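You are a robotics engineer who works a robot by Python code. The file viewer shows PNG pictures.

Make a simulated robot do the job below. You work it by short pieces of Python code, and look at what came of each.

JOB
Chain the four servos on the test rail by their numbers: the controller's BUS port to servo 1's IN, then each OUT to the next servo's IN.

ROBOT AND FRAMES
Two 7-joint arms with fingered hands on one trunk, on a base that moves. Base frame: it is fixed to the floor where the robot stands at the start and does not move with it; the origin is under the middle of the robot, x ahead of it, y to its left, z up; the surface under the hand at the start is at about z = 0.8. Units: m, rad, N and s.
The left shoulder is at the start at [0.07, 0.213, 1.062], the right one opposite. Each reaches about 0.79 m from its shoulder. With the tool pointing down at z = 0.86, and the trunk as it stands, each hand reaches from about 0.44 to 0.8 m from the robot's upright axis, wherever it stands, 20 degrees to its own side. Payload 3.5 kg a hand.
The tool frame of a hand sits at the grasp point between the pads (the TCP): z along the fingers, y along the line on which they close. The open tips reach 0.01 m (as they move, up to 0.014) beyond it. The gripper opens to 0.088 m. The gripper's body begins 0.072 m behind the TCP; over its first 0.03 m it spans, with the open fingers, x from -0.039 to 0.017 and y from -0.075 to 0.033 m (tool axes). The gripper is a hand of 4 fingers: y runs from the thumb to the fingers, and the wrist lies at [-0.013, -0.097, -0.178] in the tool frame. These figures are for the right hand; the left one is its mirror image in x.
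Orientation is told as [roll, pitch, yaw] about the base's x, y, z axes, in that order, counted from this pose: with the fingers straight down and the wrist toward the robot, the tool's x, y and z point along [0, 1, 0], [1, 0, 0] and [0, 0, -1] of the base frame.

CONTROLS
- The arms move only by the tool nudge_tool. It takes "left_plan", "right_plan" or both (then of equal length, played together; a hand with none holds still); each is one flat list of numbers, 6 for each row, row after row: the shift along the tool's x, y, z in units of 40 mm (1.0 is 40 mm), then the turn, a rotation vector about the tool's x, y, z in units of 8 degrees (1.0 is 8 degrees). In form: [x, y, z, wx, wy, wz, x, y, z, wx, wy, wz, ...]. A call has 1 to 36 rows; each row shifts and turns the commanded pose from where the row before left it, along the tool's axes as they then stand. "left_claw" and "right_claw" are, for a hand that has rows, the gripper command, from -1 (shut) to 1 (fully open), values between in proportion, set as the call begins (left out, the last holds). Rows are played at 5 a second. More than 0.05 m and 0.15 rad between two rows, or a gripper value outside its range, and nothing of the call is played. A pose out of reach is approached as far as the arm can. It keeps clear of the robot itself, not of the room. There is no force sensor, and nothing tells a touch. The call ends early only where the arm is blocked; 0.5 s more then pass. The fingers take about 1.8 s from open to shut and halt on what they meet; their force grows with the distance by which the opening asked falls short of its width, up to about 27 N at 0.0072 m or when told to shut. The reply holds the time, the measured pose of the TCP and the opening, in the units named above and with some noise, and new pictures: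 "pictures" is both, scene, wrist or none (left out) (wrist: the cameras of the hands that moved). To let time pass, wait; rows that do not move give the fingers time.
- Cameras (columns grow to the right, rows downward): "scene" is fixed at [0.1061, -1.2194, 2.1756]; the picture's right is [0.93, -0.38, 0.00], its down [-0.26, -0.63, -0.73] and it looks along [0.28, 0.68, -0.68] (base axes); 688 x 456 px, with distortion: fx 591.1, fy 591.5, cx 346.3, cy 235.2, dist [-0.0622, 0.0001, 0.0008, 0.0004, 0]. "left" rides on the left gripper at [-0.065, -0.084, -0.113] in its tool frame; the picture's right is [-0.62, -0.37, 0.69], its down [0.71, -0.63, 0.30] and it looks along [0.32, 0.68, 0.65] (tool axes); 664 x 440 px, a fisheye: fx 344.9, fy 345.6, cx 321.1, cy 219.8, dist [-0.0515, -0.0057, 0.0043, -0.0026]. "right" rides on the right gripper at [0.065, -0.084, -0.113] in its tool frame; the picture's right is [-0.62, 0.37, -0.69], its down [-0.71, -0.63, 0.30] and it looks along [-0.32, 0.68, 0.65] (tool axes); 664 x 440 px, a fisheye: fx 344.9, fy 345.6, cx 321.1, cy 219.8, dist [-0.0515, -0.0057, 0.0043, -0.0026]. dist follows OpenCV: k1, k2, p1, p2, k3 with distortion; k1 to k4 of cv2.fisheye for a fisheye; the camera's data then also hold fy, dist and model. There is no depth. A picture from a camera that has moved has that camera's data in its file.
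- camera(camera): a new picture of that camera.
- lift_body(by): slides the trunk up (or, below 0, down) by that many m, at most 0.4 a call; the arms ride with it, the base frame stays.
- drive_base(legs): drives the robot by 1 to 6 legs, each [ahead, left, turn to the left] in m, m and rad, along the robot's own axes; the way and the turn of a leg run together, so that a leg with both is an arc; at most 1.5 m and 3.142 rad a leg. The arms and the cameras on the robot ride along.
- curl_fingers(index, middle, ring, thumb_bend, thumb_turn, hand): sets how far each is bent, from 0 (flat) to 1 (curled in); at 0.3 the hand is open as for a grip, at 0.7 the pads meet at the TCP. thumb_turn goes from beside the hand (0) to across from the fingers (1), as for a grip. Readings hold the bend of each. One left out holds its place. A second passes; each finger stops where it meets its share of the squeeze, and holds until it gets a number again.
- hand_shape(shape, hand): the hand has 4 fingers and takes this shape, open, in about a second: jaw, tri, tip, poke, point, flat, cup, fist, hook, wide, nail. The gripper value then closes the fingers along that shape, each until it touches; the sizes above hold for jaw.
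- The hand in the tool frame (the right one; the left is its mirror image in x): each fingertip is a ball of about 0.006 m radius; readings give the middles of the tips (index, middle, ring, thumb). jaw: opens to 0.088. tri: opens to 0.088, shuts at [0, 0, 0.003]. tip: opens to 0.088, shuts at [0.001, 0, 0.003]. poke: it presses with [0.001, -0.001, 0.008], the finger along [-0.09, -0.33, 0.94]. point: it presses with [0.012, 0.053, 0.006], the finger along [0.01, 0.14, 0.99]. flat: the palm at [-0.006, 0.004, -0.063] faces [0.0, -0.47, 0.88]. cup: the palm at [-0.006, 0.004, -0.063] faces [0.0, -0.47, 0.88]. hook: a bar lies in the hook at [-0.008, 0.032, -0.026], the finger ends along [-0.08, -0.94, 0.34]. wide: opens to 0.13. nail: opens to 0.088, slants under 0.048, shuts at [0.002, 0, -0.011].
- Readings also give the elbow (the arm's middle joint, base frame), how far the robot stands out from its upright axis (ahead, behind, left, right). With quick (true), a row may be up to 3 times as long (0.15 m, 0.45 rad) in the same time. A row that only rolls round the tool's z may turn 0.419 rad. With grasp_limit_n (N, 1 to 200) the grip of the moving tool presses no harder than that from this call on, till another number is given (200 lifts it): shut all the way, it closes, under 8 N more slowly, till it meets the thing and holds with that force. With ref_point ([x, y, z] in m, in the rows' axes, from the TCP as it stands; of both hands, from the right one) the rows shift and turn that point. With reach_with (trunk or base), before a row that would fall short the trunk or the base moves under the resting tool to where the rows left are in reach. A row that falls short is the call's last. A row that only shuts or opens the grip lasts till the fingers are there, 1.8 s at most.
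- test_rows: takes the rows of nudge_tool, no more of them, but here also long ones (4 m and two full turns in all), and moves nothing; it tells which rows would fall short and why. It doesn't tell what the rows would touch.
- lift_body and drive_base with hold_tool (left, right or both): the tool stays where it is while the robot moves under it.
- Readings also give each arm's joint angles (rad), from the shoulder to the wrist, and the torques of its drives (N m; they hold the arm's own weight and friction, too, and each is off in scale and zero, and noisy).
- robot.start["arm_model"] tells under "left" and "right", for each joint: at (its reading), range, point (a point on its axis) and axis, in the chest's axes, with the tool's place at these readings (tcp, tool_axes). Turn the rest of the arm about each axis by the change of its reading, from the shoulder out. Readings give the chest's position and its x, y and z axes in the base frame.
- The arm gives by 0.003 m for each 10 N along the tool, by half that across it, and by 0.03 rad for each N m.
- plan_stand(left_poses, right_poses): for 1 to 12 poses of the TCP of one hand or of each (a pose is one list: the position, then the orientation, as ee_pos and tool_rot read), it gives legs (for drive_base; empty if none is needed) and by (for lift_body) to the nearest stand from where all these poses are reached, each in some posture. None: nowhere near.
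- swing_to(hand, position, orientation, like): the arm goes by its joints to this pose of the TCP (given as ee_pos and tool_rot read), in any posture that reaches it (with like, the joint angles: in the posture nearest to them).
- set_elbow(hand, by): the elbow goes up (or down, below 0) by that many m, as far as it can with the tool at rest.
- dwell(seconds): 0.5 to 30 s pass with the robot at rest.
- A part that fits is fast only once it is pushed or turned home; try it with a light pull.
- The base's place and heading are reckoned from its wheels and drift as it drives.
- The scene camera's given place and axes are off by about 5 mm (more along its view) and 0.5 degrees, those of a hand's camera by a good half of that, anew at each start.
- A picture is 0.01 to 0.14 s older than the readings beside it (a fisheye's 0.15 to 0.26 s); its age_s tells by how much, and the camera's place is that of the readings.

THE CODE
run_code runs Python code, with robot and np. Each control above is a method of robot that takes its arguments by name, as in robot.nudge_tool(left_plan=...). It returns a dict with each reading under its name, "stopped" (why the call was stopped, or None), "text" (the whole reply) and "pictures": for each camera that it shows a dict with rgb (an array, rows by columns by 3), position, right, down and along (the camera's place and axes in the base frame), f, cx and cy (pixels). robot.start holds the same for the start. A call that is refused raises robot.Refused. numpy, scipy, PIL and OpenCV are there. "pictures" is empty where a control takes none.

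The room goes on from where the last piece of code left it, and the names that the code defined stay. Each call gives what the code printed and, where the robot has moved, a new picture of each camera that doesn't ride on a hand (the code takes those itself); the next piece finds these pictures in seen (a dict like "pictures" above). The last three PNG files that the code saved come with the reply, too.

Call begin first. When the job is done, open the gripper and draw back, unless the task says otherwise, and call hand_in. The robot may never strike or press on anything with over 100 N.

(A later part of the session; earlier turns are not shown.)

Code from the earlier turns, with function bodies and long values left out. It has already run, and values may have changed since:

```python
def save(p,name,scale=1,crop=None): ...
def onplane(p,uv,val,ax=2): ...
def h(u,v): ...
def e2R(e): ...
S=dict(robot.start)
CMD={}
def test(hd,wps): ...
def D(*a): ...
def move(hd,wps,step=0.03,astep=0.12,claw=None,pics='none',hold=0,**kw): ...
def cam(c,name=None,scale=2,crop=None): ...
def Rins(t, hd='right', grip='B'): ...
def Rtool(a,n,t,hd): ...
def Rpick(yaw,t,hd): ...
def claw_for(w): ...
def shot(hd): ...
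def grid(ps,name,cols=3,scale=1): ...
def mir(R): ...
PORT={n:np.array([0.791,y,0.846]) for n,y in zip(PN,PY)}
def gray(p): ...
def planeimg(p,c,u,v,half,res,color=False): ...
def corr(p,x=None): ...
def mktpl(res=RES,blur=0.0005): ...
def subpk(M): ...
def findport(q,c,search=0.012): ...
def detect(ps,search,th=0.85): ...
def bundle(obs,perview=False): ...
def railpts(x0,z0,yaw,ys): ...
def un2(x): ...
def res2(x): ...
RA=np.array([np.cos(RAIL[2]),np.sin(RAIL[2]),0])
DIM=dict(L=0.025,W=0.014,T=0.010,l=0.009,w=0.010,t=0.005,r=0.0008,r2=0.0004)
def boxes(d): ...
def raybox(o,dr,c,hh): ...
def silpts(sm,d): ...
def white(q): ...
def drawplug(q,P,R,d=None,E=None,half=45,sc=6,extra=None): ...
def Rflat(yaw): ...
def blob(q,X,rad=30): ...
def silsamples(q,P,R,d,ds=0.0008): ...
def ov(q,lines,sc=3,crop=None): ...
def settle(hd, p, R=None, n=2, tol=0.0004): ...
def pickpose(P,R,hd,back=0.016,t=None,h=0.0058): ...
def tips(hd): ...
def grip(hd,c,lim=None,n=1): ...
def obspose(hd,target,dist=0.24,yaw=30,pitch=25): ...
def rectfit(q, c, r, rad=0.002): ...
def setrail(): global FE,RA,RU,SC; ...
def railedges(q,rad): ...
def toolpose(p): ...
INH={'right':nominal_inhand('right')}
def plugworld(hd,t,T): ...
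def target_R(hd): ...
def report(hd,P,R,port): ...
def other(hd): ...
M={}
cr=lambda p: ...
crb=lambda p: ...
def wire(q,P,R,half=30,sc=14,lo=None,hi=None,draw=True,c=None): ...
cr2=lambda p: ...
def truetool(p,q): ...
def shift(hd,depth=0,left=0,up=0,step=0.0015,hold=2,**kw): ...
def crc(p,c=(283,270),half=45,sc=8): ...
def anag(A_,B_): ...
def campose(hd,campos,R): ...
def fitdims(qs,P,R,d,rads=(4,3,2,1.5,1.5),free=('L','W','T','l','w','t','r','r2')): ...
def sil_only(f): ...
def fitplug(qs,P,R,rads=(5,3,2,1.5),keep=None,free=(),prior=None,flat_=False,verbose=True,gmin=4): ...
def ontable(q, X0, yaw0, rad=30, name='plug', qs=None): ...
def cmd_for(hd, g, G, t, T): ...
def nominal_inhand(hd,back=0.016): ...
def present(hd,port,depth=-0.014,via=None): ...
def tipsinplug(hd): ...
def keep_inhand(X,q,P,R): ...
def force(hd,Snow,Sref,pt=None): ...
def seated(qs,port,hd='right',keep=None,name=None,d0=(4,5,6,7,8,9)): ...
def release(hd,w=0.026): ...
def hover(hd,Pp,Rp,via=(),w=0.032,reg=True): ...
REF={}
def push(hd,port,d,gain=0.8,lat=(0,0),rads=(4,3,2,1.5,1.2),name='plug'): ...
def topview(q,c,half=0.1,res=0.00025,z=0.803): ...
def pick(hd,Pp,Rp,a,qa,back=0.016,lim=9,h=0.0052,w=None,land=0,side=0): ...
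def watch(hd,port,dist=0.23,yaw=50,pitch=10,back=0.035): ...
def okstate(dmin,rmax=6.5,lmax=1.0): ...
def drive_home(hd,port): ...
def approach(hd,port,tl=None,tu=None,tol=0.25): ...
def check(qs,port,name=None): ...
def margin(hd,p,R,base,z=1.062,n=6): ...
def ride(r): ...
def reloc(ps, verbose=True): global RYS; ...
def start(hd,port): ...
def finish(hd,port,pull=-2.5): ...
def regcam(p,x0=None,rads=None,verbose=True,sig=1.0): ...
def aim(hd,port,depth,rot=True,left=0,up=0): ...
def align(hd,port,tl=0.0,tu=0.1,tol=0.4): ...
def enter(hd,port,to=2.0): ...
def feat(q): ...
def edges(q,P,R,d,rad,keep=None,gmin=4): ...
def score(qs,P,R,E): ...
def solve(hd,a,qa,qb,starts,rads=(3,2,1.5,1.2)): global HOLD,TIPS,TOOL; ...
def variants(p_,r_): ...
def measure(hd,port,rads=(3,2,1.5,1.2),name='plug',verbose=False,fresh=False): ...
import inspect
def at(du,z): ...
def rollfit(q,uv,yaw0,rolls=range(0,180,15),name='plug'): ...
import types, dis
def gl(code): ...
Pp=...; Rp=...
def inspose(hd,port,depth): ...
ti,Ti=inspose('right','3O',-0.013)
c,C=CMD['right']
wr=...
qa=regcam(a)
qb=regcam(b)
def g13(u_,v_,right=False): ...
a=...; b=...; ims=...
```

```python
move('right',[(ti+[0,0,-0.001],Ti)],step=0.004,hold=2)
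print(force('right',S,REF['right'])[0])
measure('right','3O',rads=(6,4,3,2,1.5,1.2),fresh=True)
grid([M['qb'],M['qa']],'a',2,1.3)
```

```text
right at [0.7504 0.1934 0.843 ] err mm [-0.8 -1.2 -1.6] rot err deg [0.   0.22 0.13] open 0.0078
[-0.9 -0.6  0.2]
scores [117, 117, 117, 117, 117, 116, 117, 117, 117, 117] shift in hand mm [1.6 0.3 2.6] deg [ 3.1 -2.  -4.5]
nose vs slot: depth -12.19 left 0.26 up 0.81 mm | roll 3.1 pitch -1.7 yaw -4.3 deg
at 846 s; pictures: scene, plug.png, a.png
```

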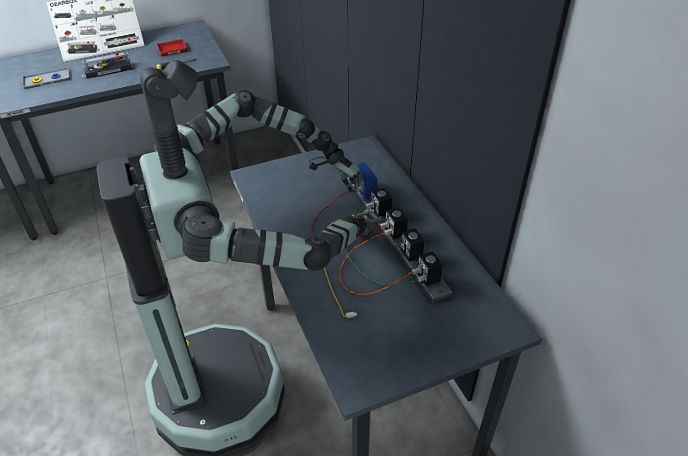

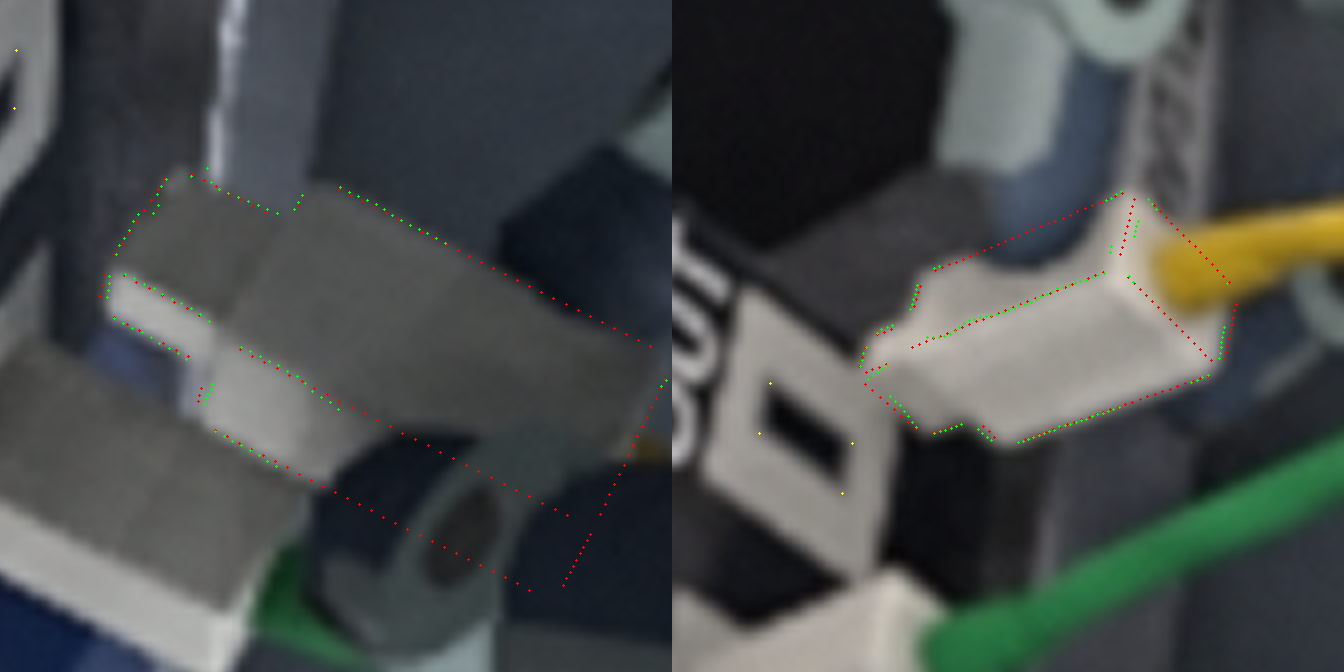

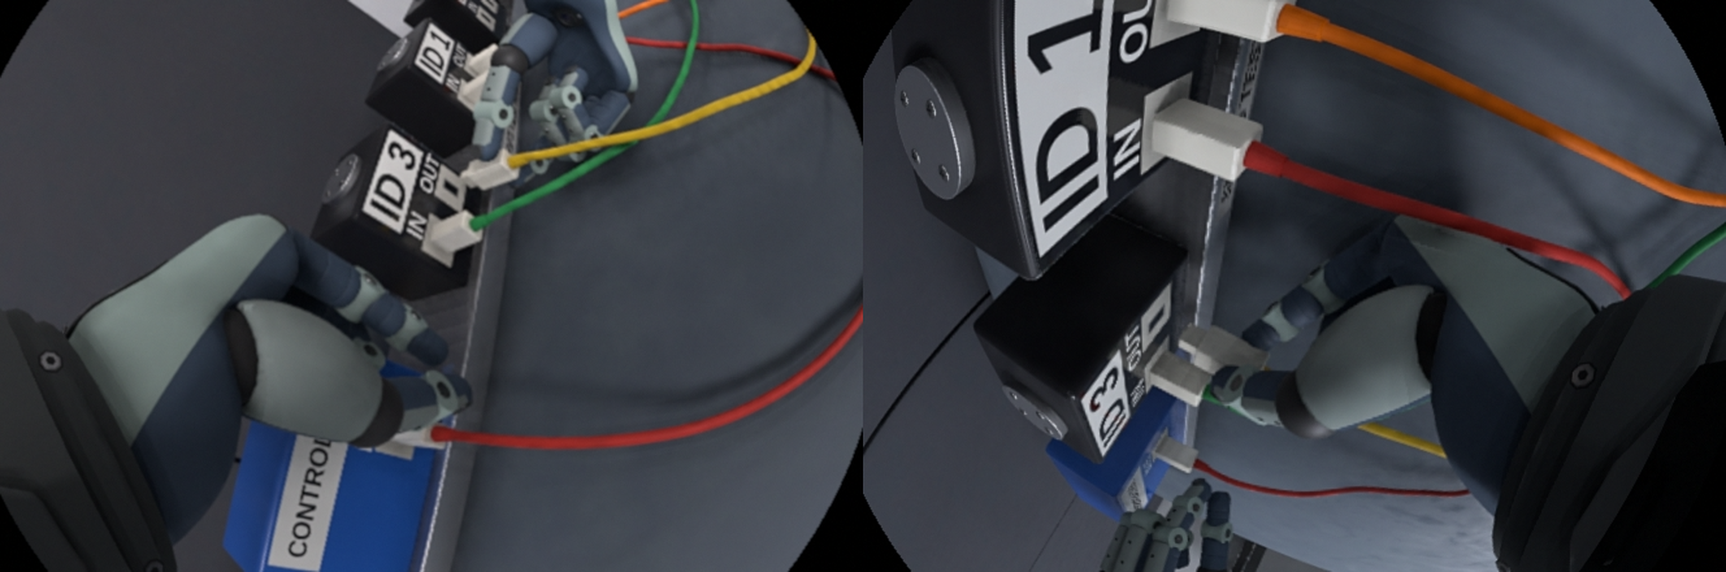

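```python
align('right','3O',tu=0.1,tol=0.35)
enter('right','3O')
grid([M['qb'],M['qa']],'a',2,1.3)
```

```text
right at [0.7566 0.1929 0.845 ] err mm [-1.   0.5 -0.4] rot err deg [ 0.09 -0.06 -0.2 ] open 0.0052
scores [124, 123, 123, 123, 123, 124] shift in hand mm [0.6 0.2 0.3] deg [ 0.4  1.4 -0.3]
nose vs slot: depth -5.34 left 0.86 up 0.26 mm | roll 0.5 pitch 2.1 yaw -0.4 deg
right at [0.7581 0.1917 0.843 ] err mm [-1.3  0.1 -2.2] rot err deg [ 0.09 -0.06 -0.26] open 0.0057
scores [128, 128, 128, 127, 91, 127] shift in hand mm [-0.5  0.3  0.8] deg [-0.5 -3.3  0.4]
nose vs slot: depth -4.53 left 0.11 up 0.55 mm | roll -0.1 pitch -1.2 yaw -0.0 deg
right at [0.7595 0.1906 0.844 ] err mm [-1.2 -1.  -1. ] rot err deg [ 0.09 -0.07 -0.26] open 0.0061
scores [127, 127, 127, 127, 110, 127] shift in hand mm [ 0.  -0.3 -0.1] deg [-0.   0.2 -0.7]
nose vs slot: depth -2.81 left -0.31 up 0.48 mm | roll -0.0 pitch -0.9 yaw -0.8 deg
right at [0.7595 0.1907 0.8441] err mm [-1.8 -1.1 -0.6] rot err deg [ 0.13 -0.1  -0.2 ] open 0.0061
scores [128, 127, 128, 128, 108, 128] shift in hand mm [ 0.  0. -0.] deg [-0.   0.1  0.1]
nose vs slot: depth -2.79 left -0.30 up 0.46 mm | roll -0.1 pitch -0.8 yaw -0.7 deg
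right at [0.7602 0.1911 0.8437] err mm [-1.7 -0.9 -0.8] rot err deg [ 0.08 -0.08 -0.2 ] open 0.0061
scores [123, 122, 123, 122, 122, 123] shift in hand mm [ 0.1 -0.   0. ] deg [0.7 0.  0.1]
nose vs slot: depth -1.27 left 0.01 up 0.50 mm | roll 0.6 pitch -0.9 yaw -0.6 deg
right at [0.7559 0.1915 0.8446] err mm [-1.3 -0.1 -0.5] rot err deg [ 0.34 -0.1  -0.11] open 0.0061
scores [122, 122, 123, 123, 123, 122] shift in hand mm [ 0.1  0.1 -0.1] deg [-0.2  0.7 -0.2]
nose vs slot: depth -6.67 left -0.24 up -0.64 mm | roll 0.0 pitch 1.8 yaw -0.3 deg
right at [0.7599 0.1913 0.8451] err mm [ 0.4 -0.5 -0.6] rot err deg [ 0.27 -0.08  0.  ] open 0.0061
scores [132, 132, 132, 132, 102, 132] shift in hand mm [-0.2 -0.2  0.2] deg [-0.2 -0.6 -0.1]
nose vs slot: depth -3.71 left 0.63 up 0.78 mm | roll -0.2 pitch 1.2 yaw -0.4 deg
right at [0.7598 0.1912 0.845 ] err mm [-0.7 -0.3 -0.3] rot err deg [ 0.32 -0.11 -0.17] open 0.0061
scores [132, 131, 131, 130, 131, 131] shift in hand mm [ 0.   0.1 -0.1] deg [ 0.  -0.1  0.3]
nose vs slot: depth -3.72 left 0.52 up 0.63 mm | roll -0.2 pitch 1.1 yaw -0.1 deg
right at [0.7601 0.1919 0.8433] err mm [-1.4  0.7 -1.7] rot err deg [ 0.32 -0.11 -0.17] open 0.0061
scores [125, 126, 125, 125, 104, 125] shift in hand mm [ 0.1 -0.1  0. ] deg [ 0.4  0.3 -0.1]
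nose vs slot: depth -2.69 left 0.07 up -0.44 mm | roll 0.2 pitch 1.5 yaw -0.2 deg
right at [0.7609 0.1911 0.8447] err mm [-1.1 -0.1 -0.6] rot err deg [ 0.32 -0.11 -0.17] open 0.0061
scores [120, 120, 120, 120, 119, 120] shift in hand mm [ 0.3 -0.2  0.2] deg [-0.1 -0.4 -0.2]
nose vs slot: depth -1.32 left -0.70 up 0.77 mm | roll 0.0 pitch 1.0 yaw -0.4 deg
right at [0.7554 0.1911 0.8427] err mm [-1.9 -0.6 -2. ] rot err deg [ 0.3  -0.06 -0.17] open 0.0061
scores [122, 122, 122, 122, 118, 122] shift in hand mm [-0.5  0.3 -0.3] deg [-0.6  0.6  0.2]
nose vs slot: depth -7.68 left 0.36 up -1.30 mm | roll -0.5 pitch 1.7 yaw -0.1 deg
right at [0.7595 0.1924 0.8443] err mm [-0.6  0.9 -1.6] rot err deg [ 0.27 -0.08 -0.11] open 0.0061
scores [126, 127, 126, 127, 124, 126] shift in hand mm [-0.   0.1  0. ] deg [-0.  -0.1  0.4]
nose vs slot: depth -3.83 left 0.48 up -0.03 mm | roll -0.6 pitch 1.5 yaw 0.2 deg
right at [0.761  0.1902 0.845 ] err mm [-0.2 -1.  -1. ] rot err deg [ 0.22  0.02 -0.06] open 0.0061
scores [130, 129, 130, 130, 102, 130] shift in hand mm [ 0.2 -0.3  0.2] deg [ 0.4 -0.  -0.6]
nose vs slot: depth -2.49 left -0.73 up 1.08 mm | roll -0.2 pitch 1.5 yaw -0.5 deg
right at [0.76   0.1916 0.8439] err mm [-1.7 -0.1 -1.5] rot err deg [ 0.26 -0.02 -0.06] open 0.0061
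scores [129, 127, 128, 128, 101, 128] shift in hand mm [-0.1 -0.   0. ] deg [ 0.1 -0.   0.4]
nose vs slot: depth -2.22 left 0.24 up 0.04 mm | roll -0.1 pitch 1.5 yaw -0.0 deg
right at [0.7626 0.1914 0.845 ] err mm [-3.3 -0.2 -0.4] rot err deg [ 0.34 -0.1  -0.06] open 0.0062
scores [104, 104, 103, 103, 104, 103] shift in hand mm [-0.4  0.  -0.1] deg [-0.   0.3 -0.5]
nose vs slot: depth 0.28 left -0.10 up 0.08 mm | roll -0.1 pitch 1.8 yaw -0.5 deg
force [ 2.5  1.1 -0.7]
at 867 s; pictures: scene, p1.png, plug.png, a.png
```

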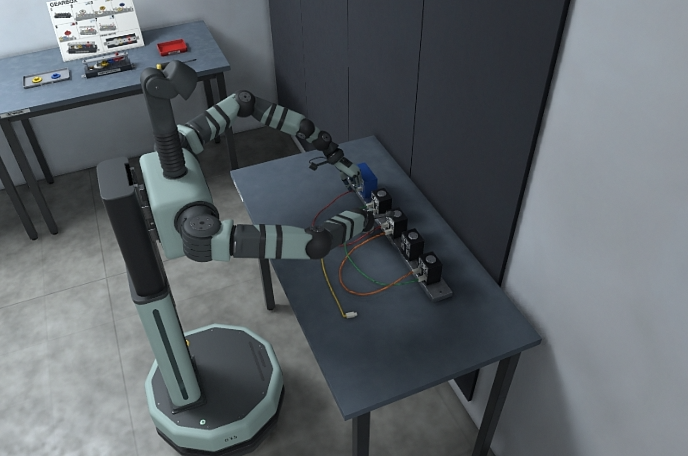

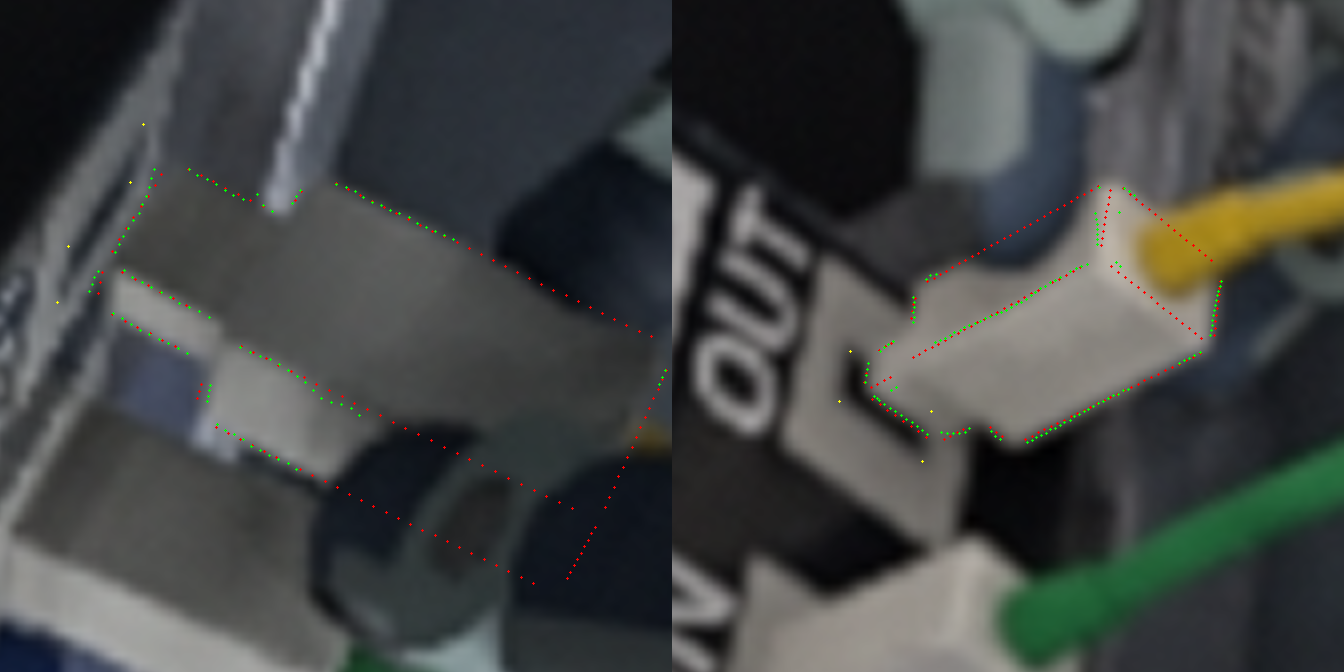

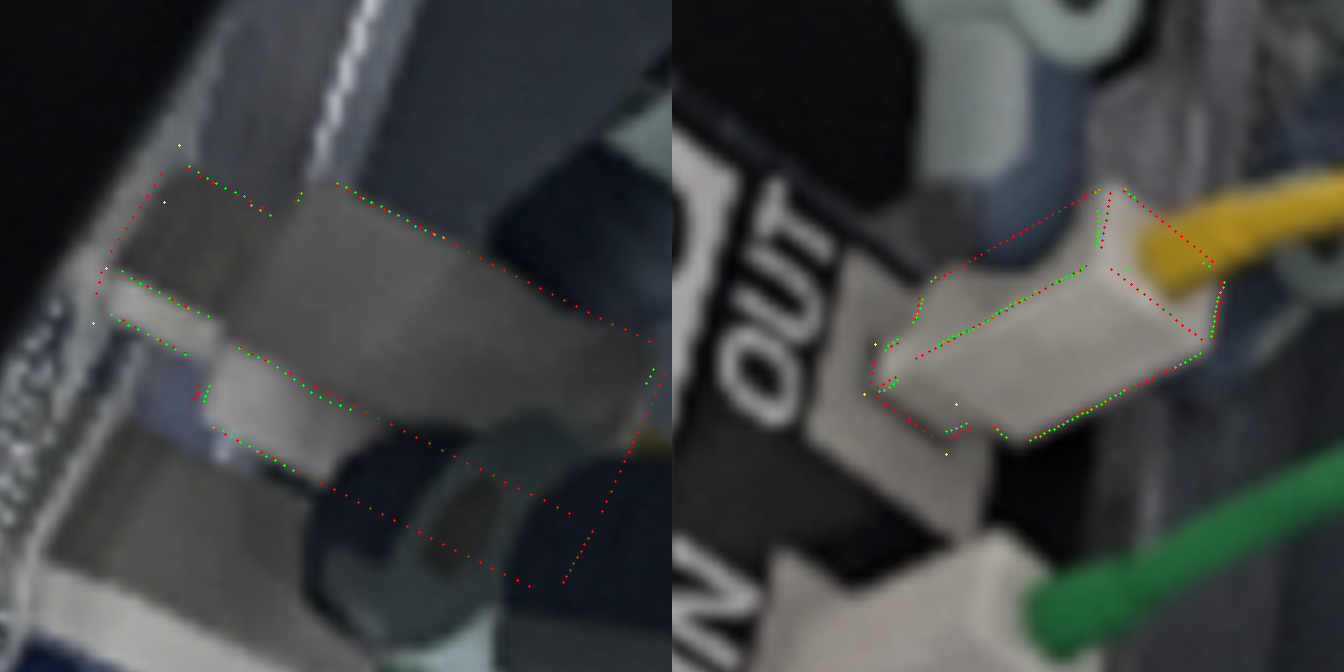

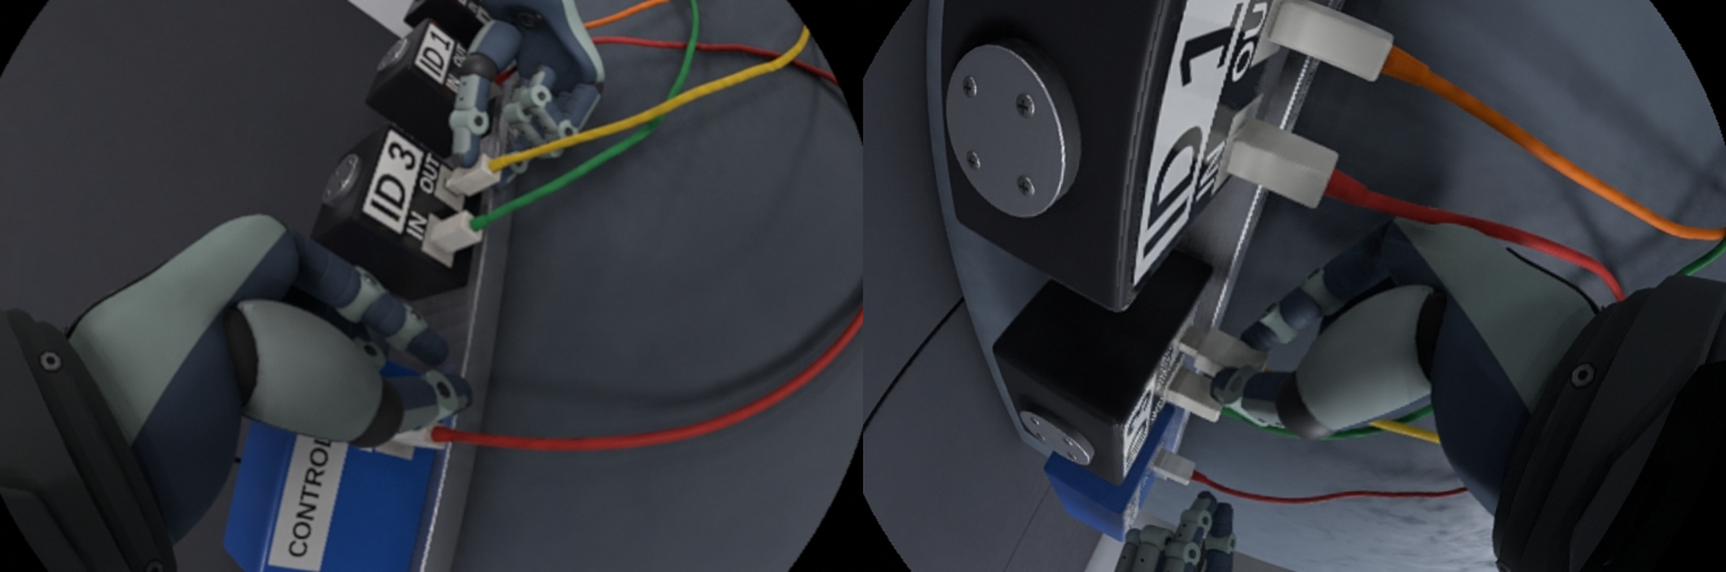

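```python
push('right','3O',2.0,gain=0.4,name='p1')
if okstate(0.7):
    push('right','3O',2.0,gain=0.4,name='p2')
```

```text
right at [0.7651 0.1911 0.8453] err mm [-2.8 -0.5  0.1] rot err deg [ 0.27 -0.08 -0.05] open 0.0063
scores [84, 84, 84, 84, 84, 84] shift in hand mm [ 0.  -0.2  0. ] deg [-2.4 -2.7  1.7]
nose vs slot: depth 1.56 left -0.05 up 0.16 mm | roll -2.5 pitch -0.9 yaw 1.2 deg
force [ 4.1  0.8 -0.3] tips [[-15.2, -9.8, 1.1], [-15.1, 11.1, 2.6]]
right at [0.7659 0.1911 0.8447] err mm [-4.  -0.7 -0.6] rot err deg [0.08 0.21 0.11] open 0.0058
scores [80, 81, 80, 80, 80, 80] shift in hand mm [-0.7  0.2  0.1] deg [-0.3  0.8  0.2]
nose vs slot: depth 1.95 left 0.10 up 0.11 mm | roll -2.8 pitch 0.0 yaw 1.6 deg
force [ 6.3  0.9 -0. ] tips [[-14.5, -10.1, 1.2], [-14.6, 10.8, 2.8]]
at 870 s; pictures: scene, p1.png, p2.png
```

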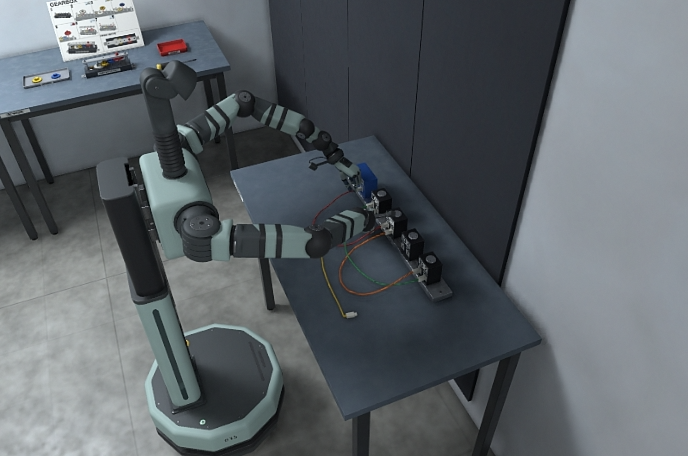

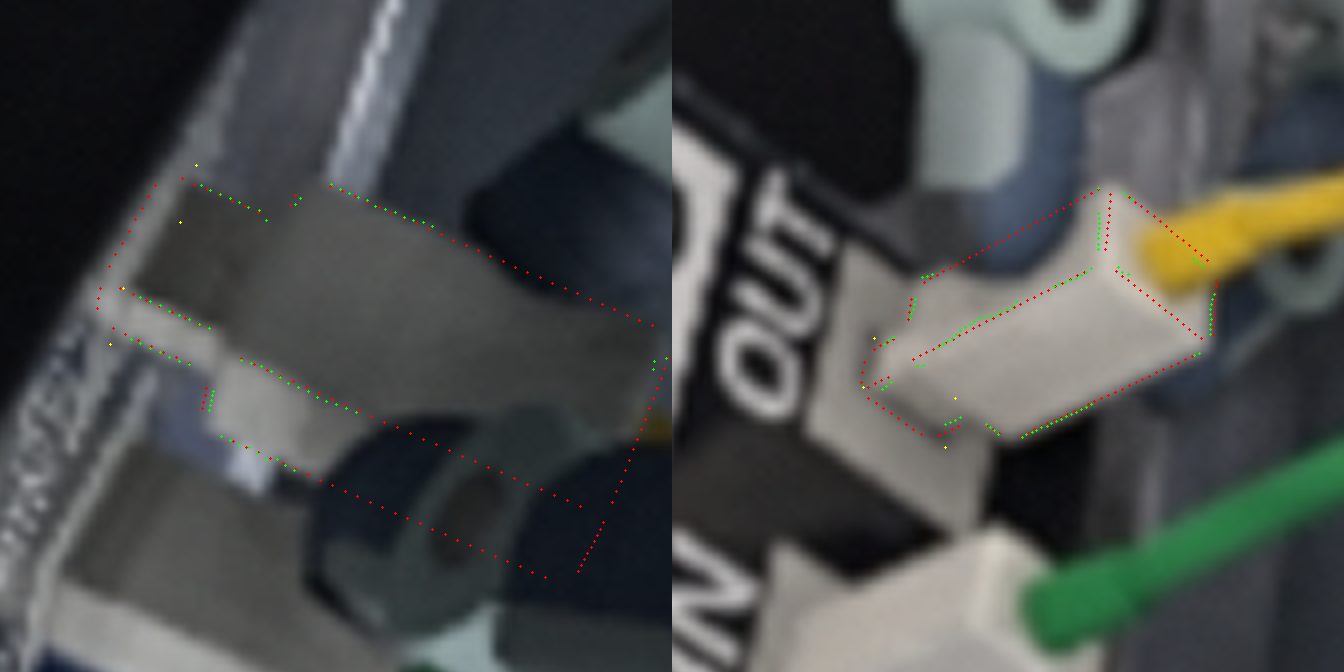

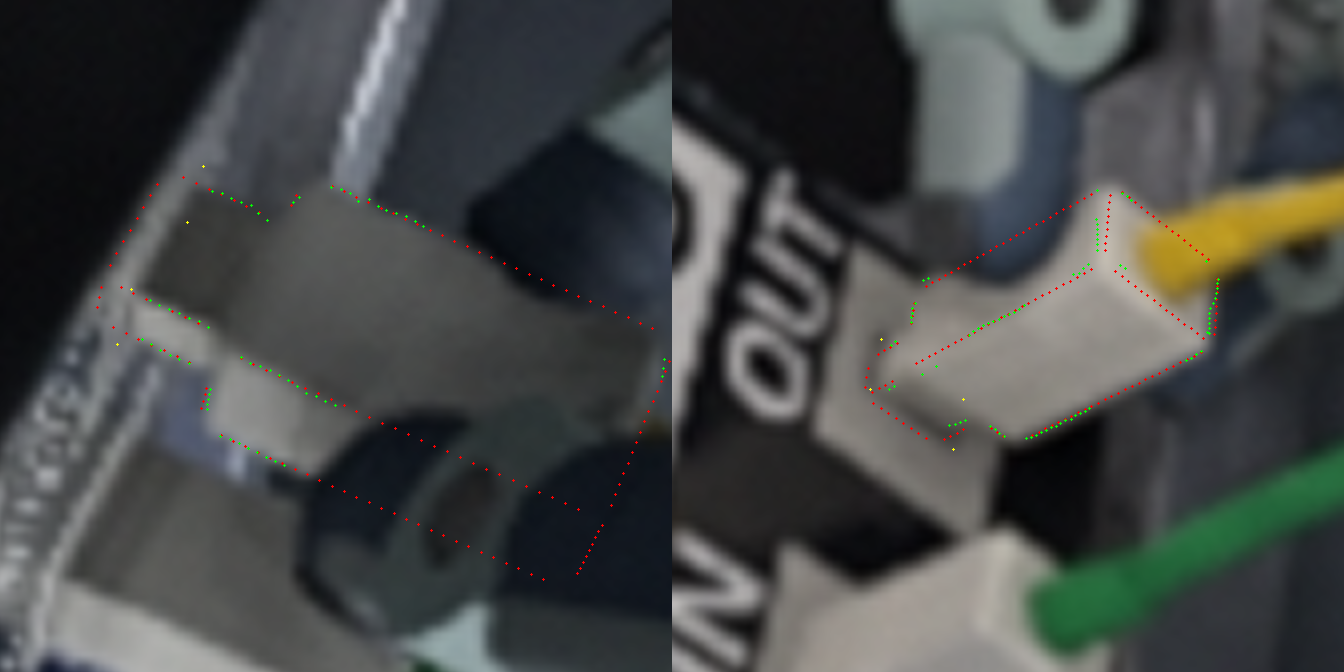

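```python
release_old=release
def release(hd,w=0.026):
    grip(hd,claw_for(w),n=1)
    p_,R_=CMD[hd]; s_=-1 if hd=='right' else 1
    d1=-0.022*RA+s_*0.013*np.array([0,1.,0])
    move(hd,[(p_+d1,R_)],step=0.005)
    move(hd,[(p_+d1+np.array([0,s_*0.003,0.02]),R_),(p_+d1-0.005*RA+np.array([0,s_*0.015,0.05]),R_)],step=0.007,hold=1)
ok=drive_home('right','3O'); print(ok)
if ok: r=finish('right','3O',pull=-3.0)
```

```text
right at [0.7669 0.192  0.8432] err mm [-6.  -0.2 -2.1] rot err deg [0.11 0.24 0.28] open 0.0058
scores [67, 67, 67, 67, 68, 67] shift in hand mm [-0.1 -0.5  0.3] deg [ 1.4  0.1 -1.1]
nose vs slot: depth 3.50 left 0.24 up -0.09 mm | roll -1.4 pitch 0.2 yaw 0.6 deg
force [ 9.5  1.6 -1.1] tips [[-14.3, -10.4, 1.3], [-14.5, 10.5, 2.3]]
open 0.0058 [0.0014, 0.0071, 0.0039] [0.0013, -0.0132, 0.0025] [0.7681 0.1927 0.8445]
right at [0.7679 0.1926 0.8438] err mm [-8.5  0.2 -1.5] rot err deg [0.21 0.09 0.23] open 0.0058
scores [66, 67, 67, 67, 67, 67] shift in hand mm [-0.6  0.1 -0.2] deg [-0.   2.2  0.5]
nose vs slot: depth 6.17 left 0.07 up -0.31 mm | roll -1.5 pitch 2.3 yaw 1.0 deg
force [ 8.6  1.  -1.3] tips [[-15.2, -11.1, 1.2], [-14.3, 10.2, 2.3]]
right at [0.7733 0.1921 0.8433] err mm [-6.6 -0.6 -1.5] rot err deg [0.22 0.11 0.28] open 0.0058
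scores [54, 50, 52, 54, 51, 51] shift in hand mm [-0.4 -0.1  0.3] deg [ 1.6 -1.6 -1. ]
nose vs slot: depth 8.10 left 0.31 up 0.03 mm | roll 0.2 pitch 0.8 yaw 0.1 deg
force [12.7  3.1 -3.2] tips [[-15.1, -10.9, 1.7], [-13.6, 10.4, 2.1]]
True
right at [0.7736 0.1921 0.8432] err mm [-6.8 -0.6 -1.6] rot err deg [0.21 0.17 0.17] open 0.0058
home force [13.7  3.2 -2.8]
3O depth by rear edges 8.3 score 39
right at [0.7729 0.1933 0.8447] err mm [-2.5  0.7 -0.1] rot err deg [0.11 0.01 0.12] open 0.0062
  F [ 7.   0.8 -1.5]
right at [0.7693 0.1933 0.8439] err mm [-1.5  0.8 -0.9] rot err deg [ 0.17 -0.09  0.06] open 0.0061
  F [-0.5  1.  -1.7]
right at [0.7692 0.1929 0.8446] err mm [-0.5  0.4 -0.2] rot err deg [ 0.17 -0.09 -0.22] open 0.006
  F [-3.7  0.2 -1.9]
pull force [-4.1 -0.  -2. ]
3O depth by rear edges 9.2 score 42
right at [0.7706 0.1932 0.8446] err mm [-1.8  0.7 -0.2] rot err deg [ 0.18 -0.   -0.11] open 0.0058
open 0.0275 [0.0003, 0.0184, 0.0033] [0.0005, -0.0199, 0.0014] [0.7706 0.1934 0.8444]
right at [0.7474 0.1798 0.8436] err mm [-3.   0.8 -1.2] rot err deg [ 0.25 -0.02  0.06] open 0.0273
right at [0.7424 0.1652 0.8943] err mm [-3.   1.3 -0.5] rot err deg [0.2  0.08 0.06] open 0.0273
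3O depth by rear edges 7.5 score 49
3O depth by rear edges 7.8 score 70
at 886 s; pictures: scene, p1.png, plug.png, a.png
```

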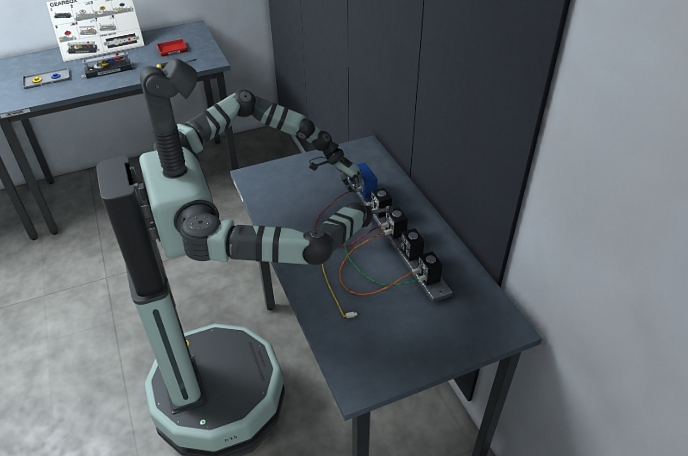

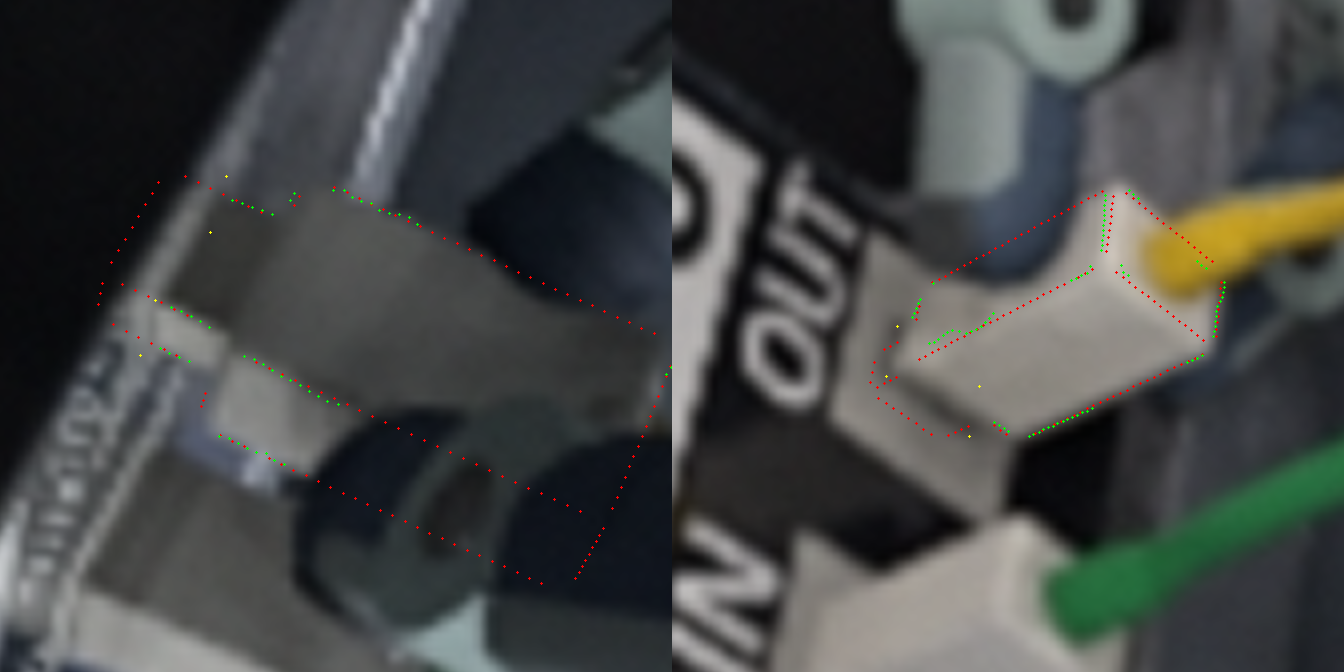

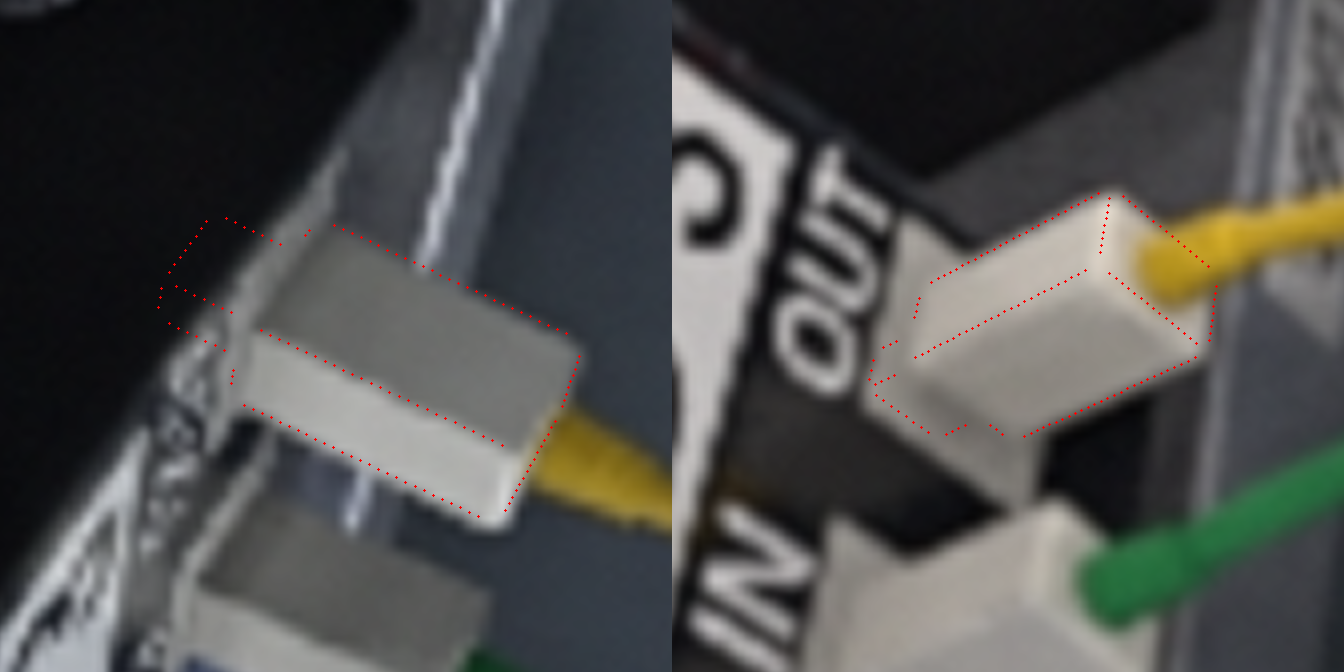

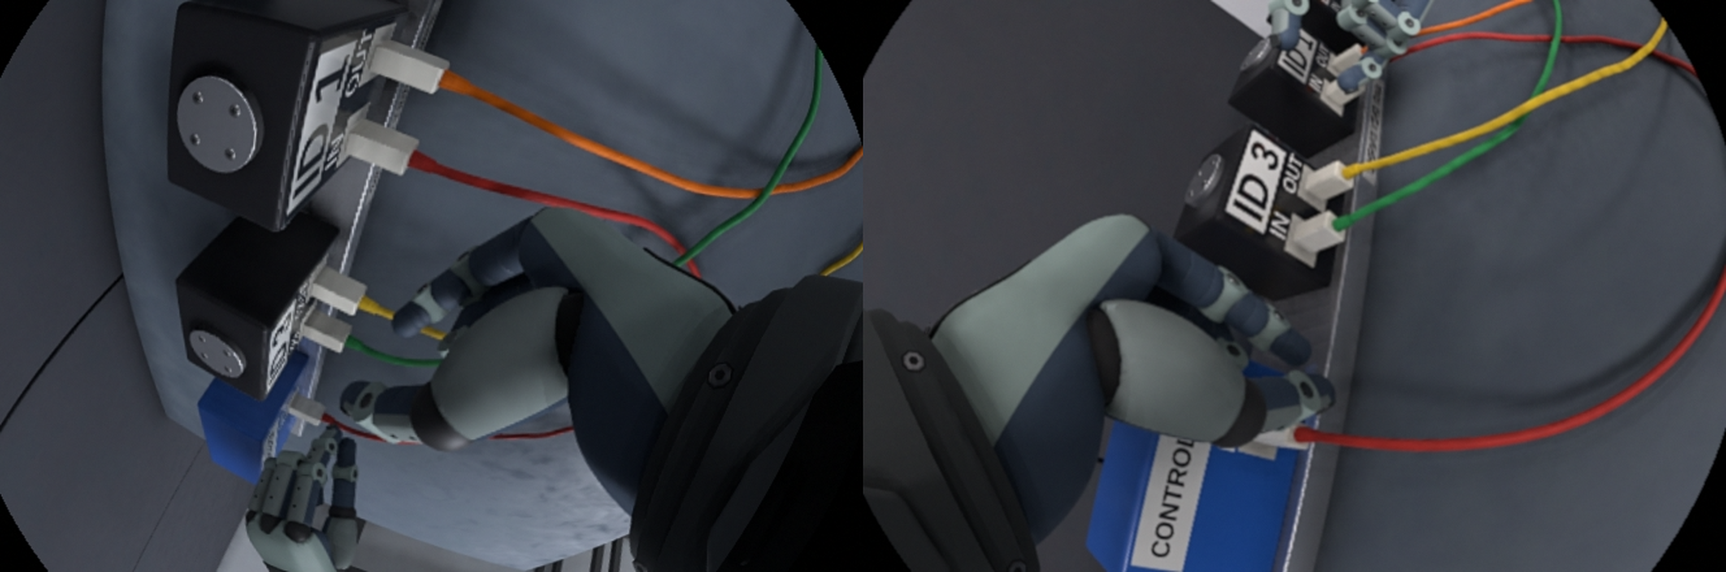

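```python
p,R=CMD['left']
move('left',[(p+np.array([-0.01,0.02,0.07]),R),(np.array([0.66,0.42,1.02]),e2R(D(0,-10,-10)))])
p,R=CMD['right']
move('right',[(p+np.array([-0.01,0.0,0.07]),R),(np.array([0.66,0.0,1.02]),e2R(D(0,-10,10)))])
ride(robot.drive_base(legs=[[0.0,-0.24,0.0]]))
a=shot('right');b=shot('left');reloc([a,b])
grid([b,a],'a',2,1.3)
move('right',[(np.array([0.56,-0.62,1.02]),e2R(D(0,-10,0)))])
wl=[(np.array([0.58,-0.02,0.96]),Rpick(-70,20,'left')),(np.array([0.54,-0.11,0.88]),Rpick(-50,35,'left'))]
r=test('left',wl)
if 'every row is in reach' in r:
    move('left',wl,claw=claw_for(0.032),hold=2)
    a=shot('left'); qa=regcam(a); save(a,'b',2)
```

```text
left at [0.66   0.4195 1.0213] err mm [ 0.  -0.5  1.3] rot err deg [-0.2  -0.17  0.29] open 0.0041
right at [ 0.6573 -0.0001  1.0191] err mm [-2.7 -0.1 -0.9] rot err deg [-0.09 -0.16 -0.22] open 0.0273
base [0.1099, -0.055, 0.005] [0.1126, -0.055, 1.1239]
right reg n 310 310 med 0.07 dx mm [-0.6 -1.9 -0.1] mrad [-0.5 -0.3 -0.5] rects [5, 6, 7, 8, 10, 11, 12]
left reg n 546 538 med 0.08 dx mm [0.8 1.9 0.1] mrad [ 0.7 -1.5  0.3] rects [0, 1, 2, 3, 4, 5, 6, 9, 10, 11, 12, 13]
  yaw mrad 0.0 shift at rail mm [ 0.1 -1.5  0.4]
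right reg n 310 310 med 0.07 dx mm [ 0.3 -0.7  0.3] mrad [-0.3 -0.2 -0.5] rects [5, 6, 7, 8, 10, 11, 12]
left reg n 545 537 med 0.08 dx mm [ 1.4  0.5 -0. ] mrad [ 0.4 -1.1  0.3] rects [0, 1, 2, 3, 4, 5, 6, 9, 10, 11, 12, 13]
  yaw mrad -0.0 shift at rail mm [-0.  -0.   0.4]
right at [ 0.5634 -0.6208  1.019 ] err mm [ 3.4 -0.8 -1. ] rot err deg [0.17 0.26 0.14] open 0.0273
every row is in reach
left fingertips at the last pose, as now bent (base frame): [[0.549, -0.106, 0.878], [0.519, -0.089, 0.908], [0.507, -0.079, 0.906], [0.533, -0.117, 0.878]]
left at [ 0.5404 -0.1088  0.8804] err mm [0.4 1.2 0.4] rot err deg [ 0.21  0.18 -0.01] open 0.028
left reg 422 med 0.1 dx mm [ 1.4 -0.2 -0.3]
at 906 s; pictures: scene, a.png, b.png
```

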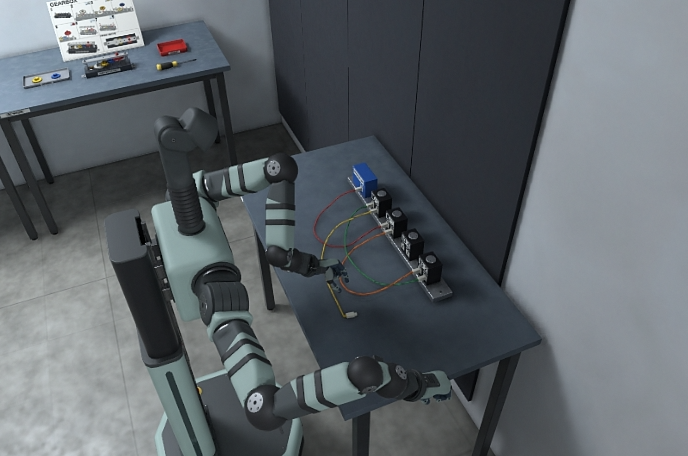

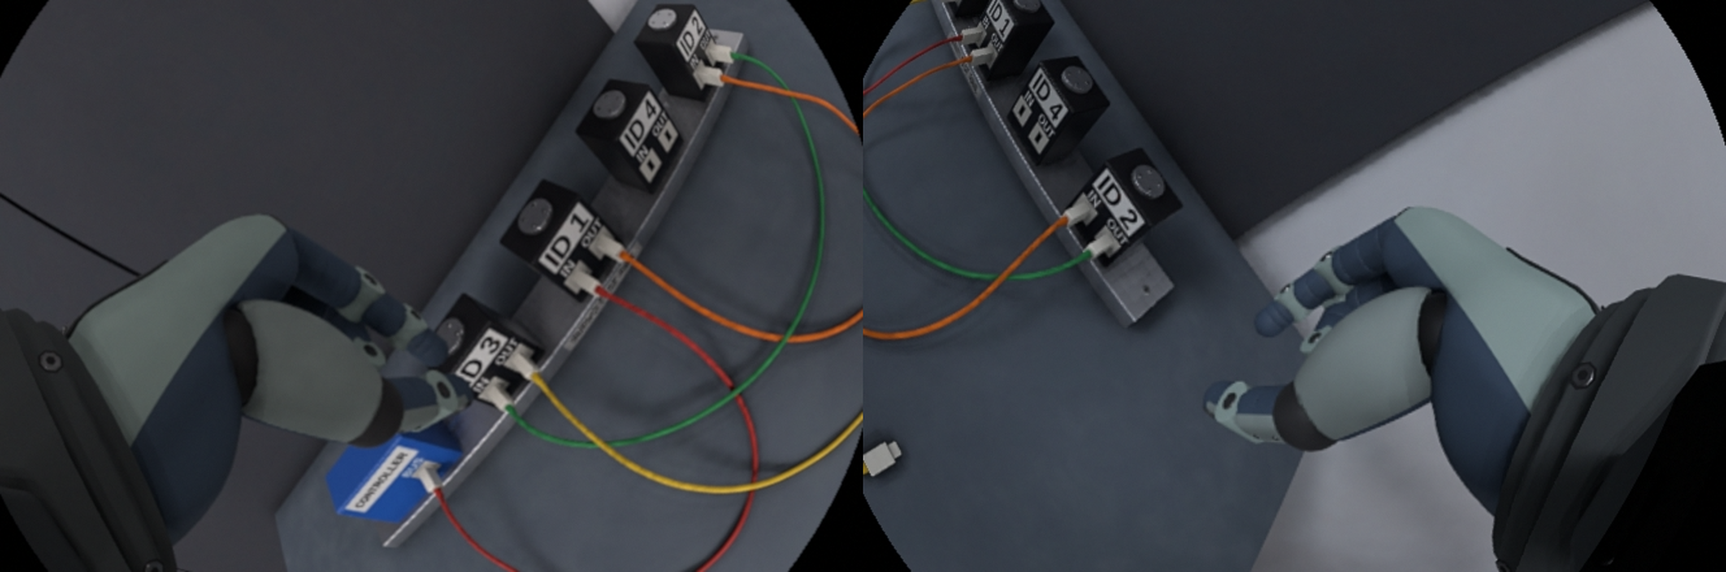

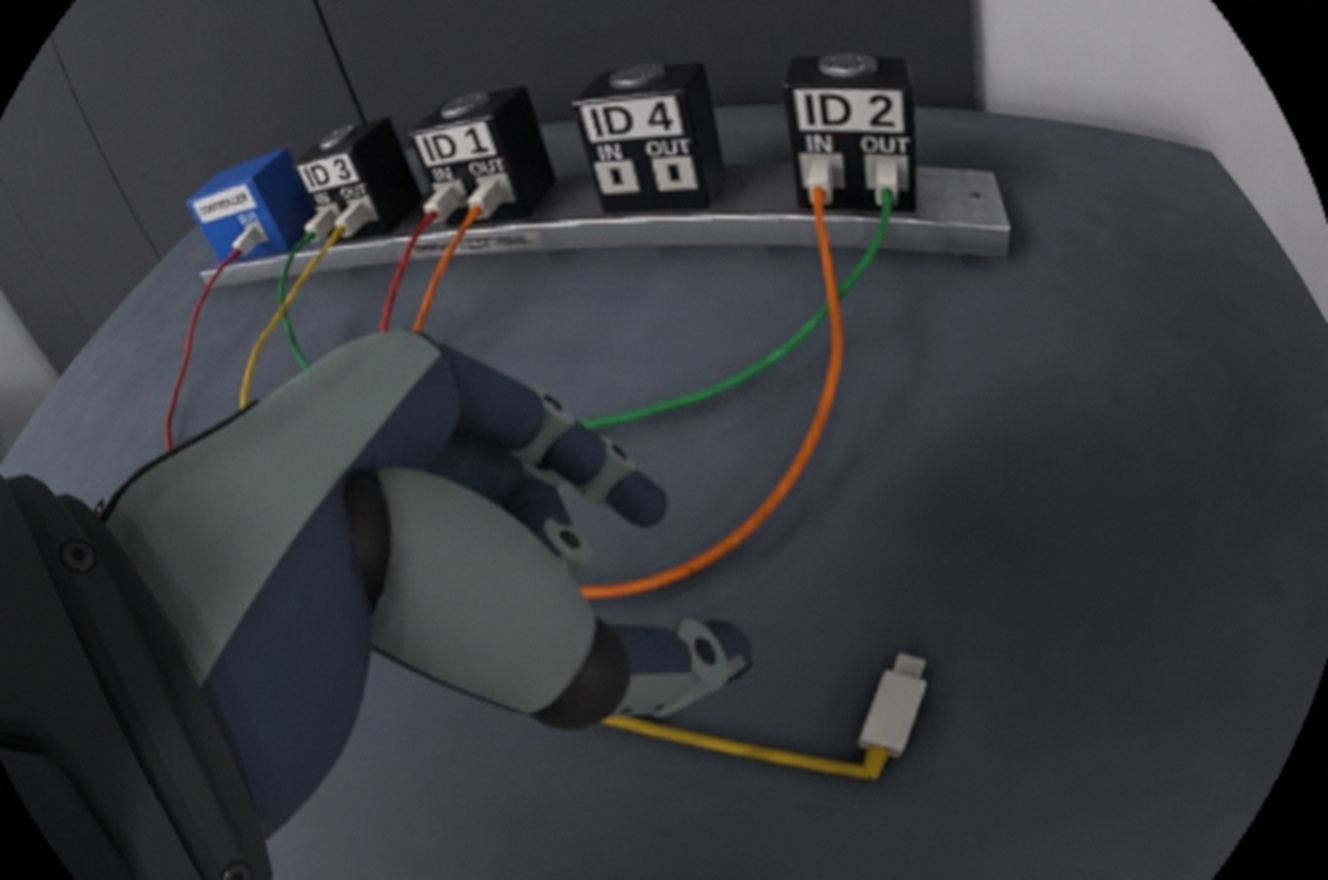

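```python
n=onplane(qa,h(907,675),0.806); t=onplane(qa,h(882,745),0.806)
yaw=np.degrees(np.arctan2(*(n-t)[[1,0]])); print(n,t,yaw)
Pp,Rp=ontable(qa,n[:2],yaw)
print('cable',[np.round(onplane(qa,h(*uv),0.802),3) for uv in [(872,772),(740,748),(610,720)]],'orange',[np.round(onplane(qa,h(*uv),0.803),3) for uv in [(600,592),(700,560),(780,490)]])
move('left',[(np.array([0.58,-0.02,0.96]),Rpick(-70,20,'left')),(np.array([0.62,0.25,1.02]),e2R(D(0,-10,-10)))])
yw=np.degrees(np.arctan2(Rp[1,0],Rp[0,0]))
mid=Pp-0.012*Rp[:,0]
Qr=Rpick(yw+180,5,'right')
wr=[(np.array([0.58,-0.35,0.96]),e2R(D(0,-5,40))),(np.r_[mid[:2],0.90],Qr),(mid-0.018*Qr[:,1]-0.01*Qr[:,0]+[0,0,0.035],Qr)]
r=test('right',wr+[(mid,Qr),(mid+[-0.01,-0.03,0],Rpick(100,5,'right'))])
if 'every row is in reach' in r:
    move('right',wr,claw=claw_for(0.030),hold=2)
    a=shot('right'); qa=regcam(a); save(a,'a',2)
    Pp,Rp=ontable(qa,Pp[:2],yw)
```

```text
[ 0.5551 -0.1707  0.806 ] [ 0.5312 -0.1666  0.806 ] -9.534816222081306
plug [ 0.5536 -0.17    0.8052] yaw -9.7 score 128 med 0.22
cable [array([ 0.523, -0.165,  0.802]), array([ 0.524, -0.124,  0.802]), array([ 0.524, -0.08 ,  0.802])] orange [array([ 0.569, -0.061,  0.803]), array([ 0.589, -0.093,  0.803]), array([ 0.623, -0.115,  0.803])]
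left at [0.6179 0.2505 1.0185] err mm [-2.1  0.5 -1.5] rot err deg [ 0.19  0.11 -0.05] open 0.028
every row is in reach
right fingertips at the last pose, as now bent (base frame): [[0.552, -0.193, 0.803], [0.532, -0.208, 0.845], [0.532, -0.223, 0.851], [0.513, -0.199, 0.804]]
right at [ 0.5514 -0.1863  0.8425] err mm [2.9 1.1 3.1] rot err deg [-0.09  0.17  0.14] open 0.0301
right reg 73 med 0.09 dx mm [-1.   0.2  0.6]
plug [ 0.5532 -0.1703  0.8052] yaw -9.6 score 132 med 0.2
at 916 s; pictures: scene, a.png, plug.png
```

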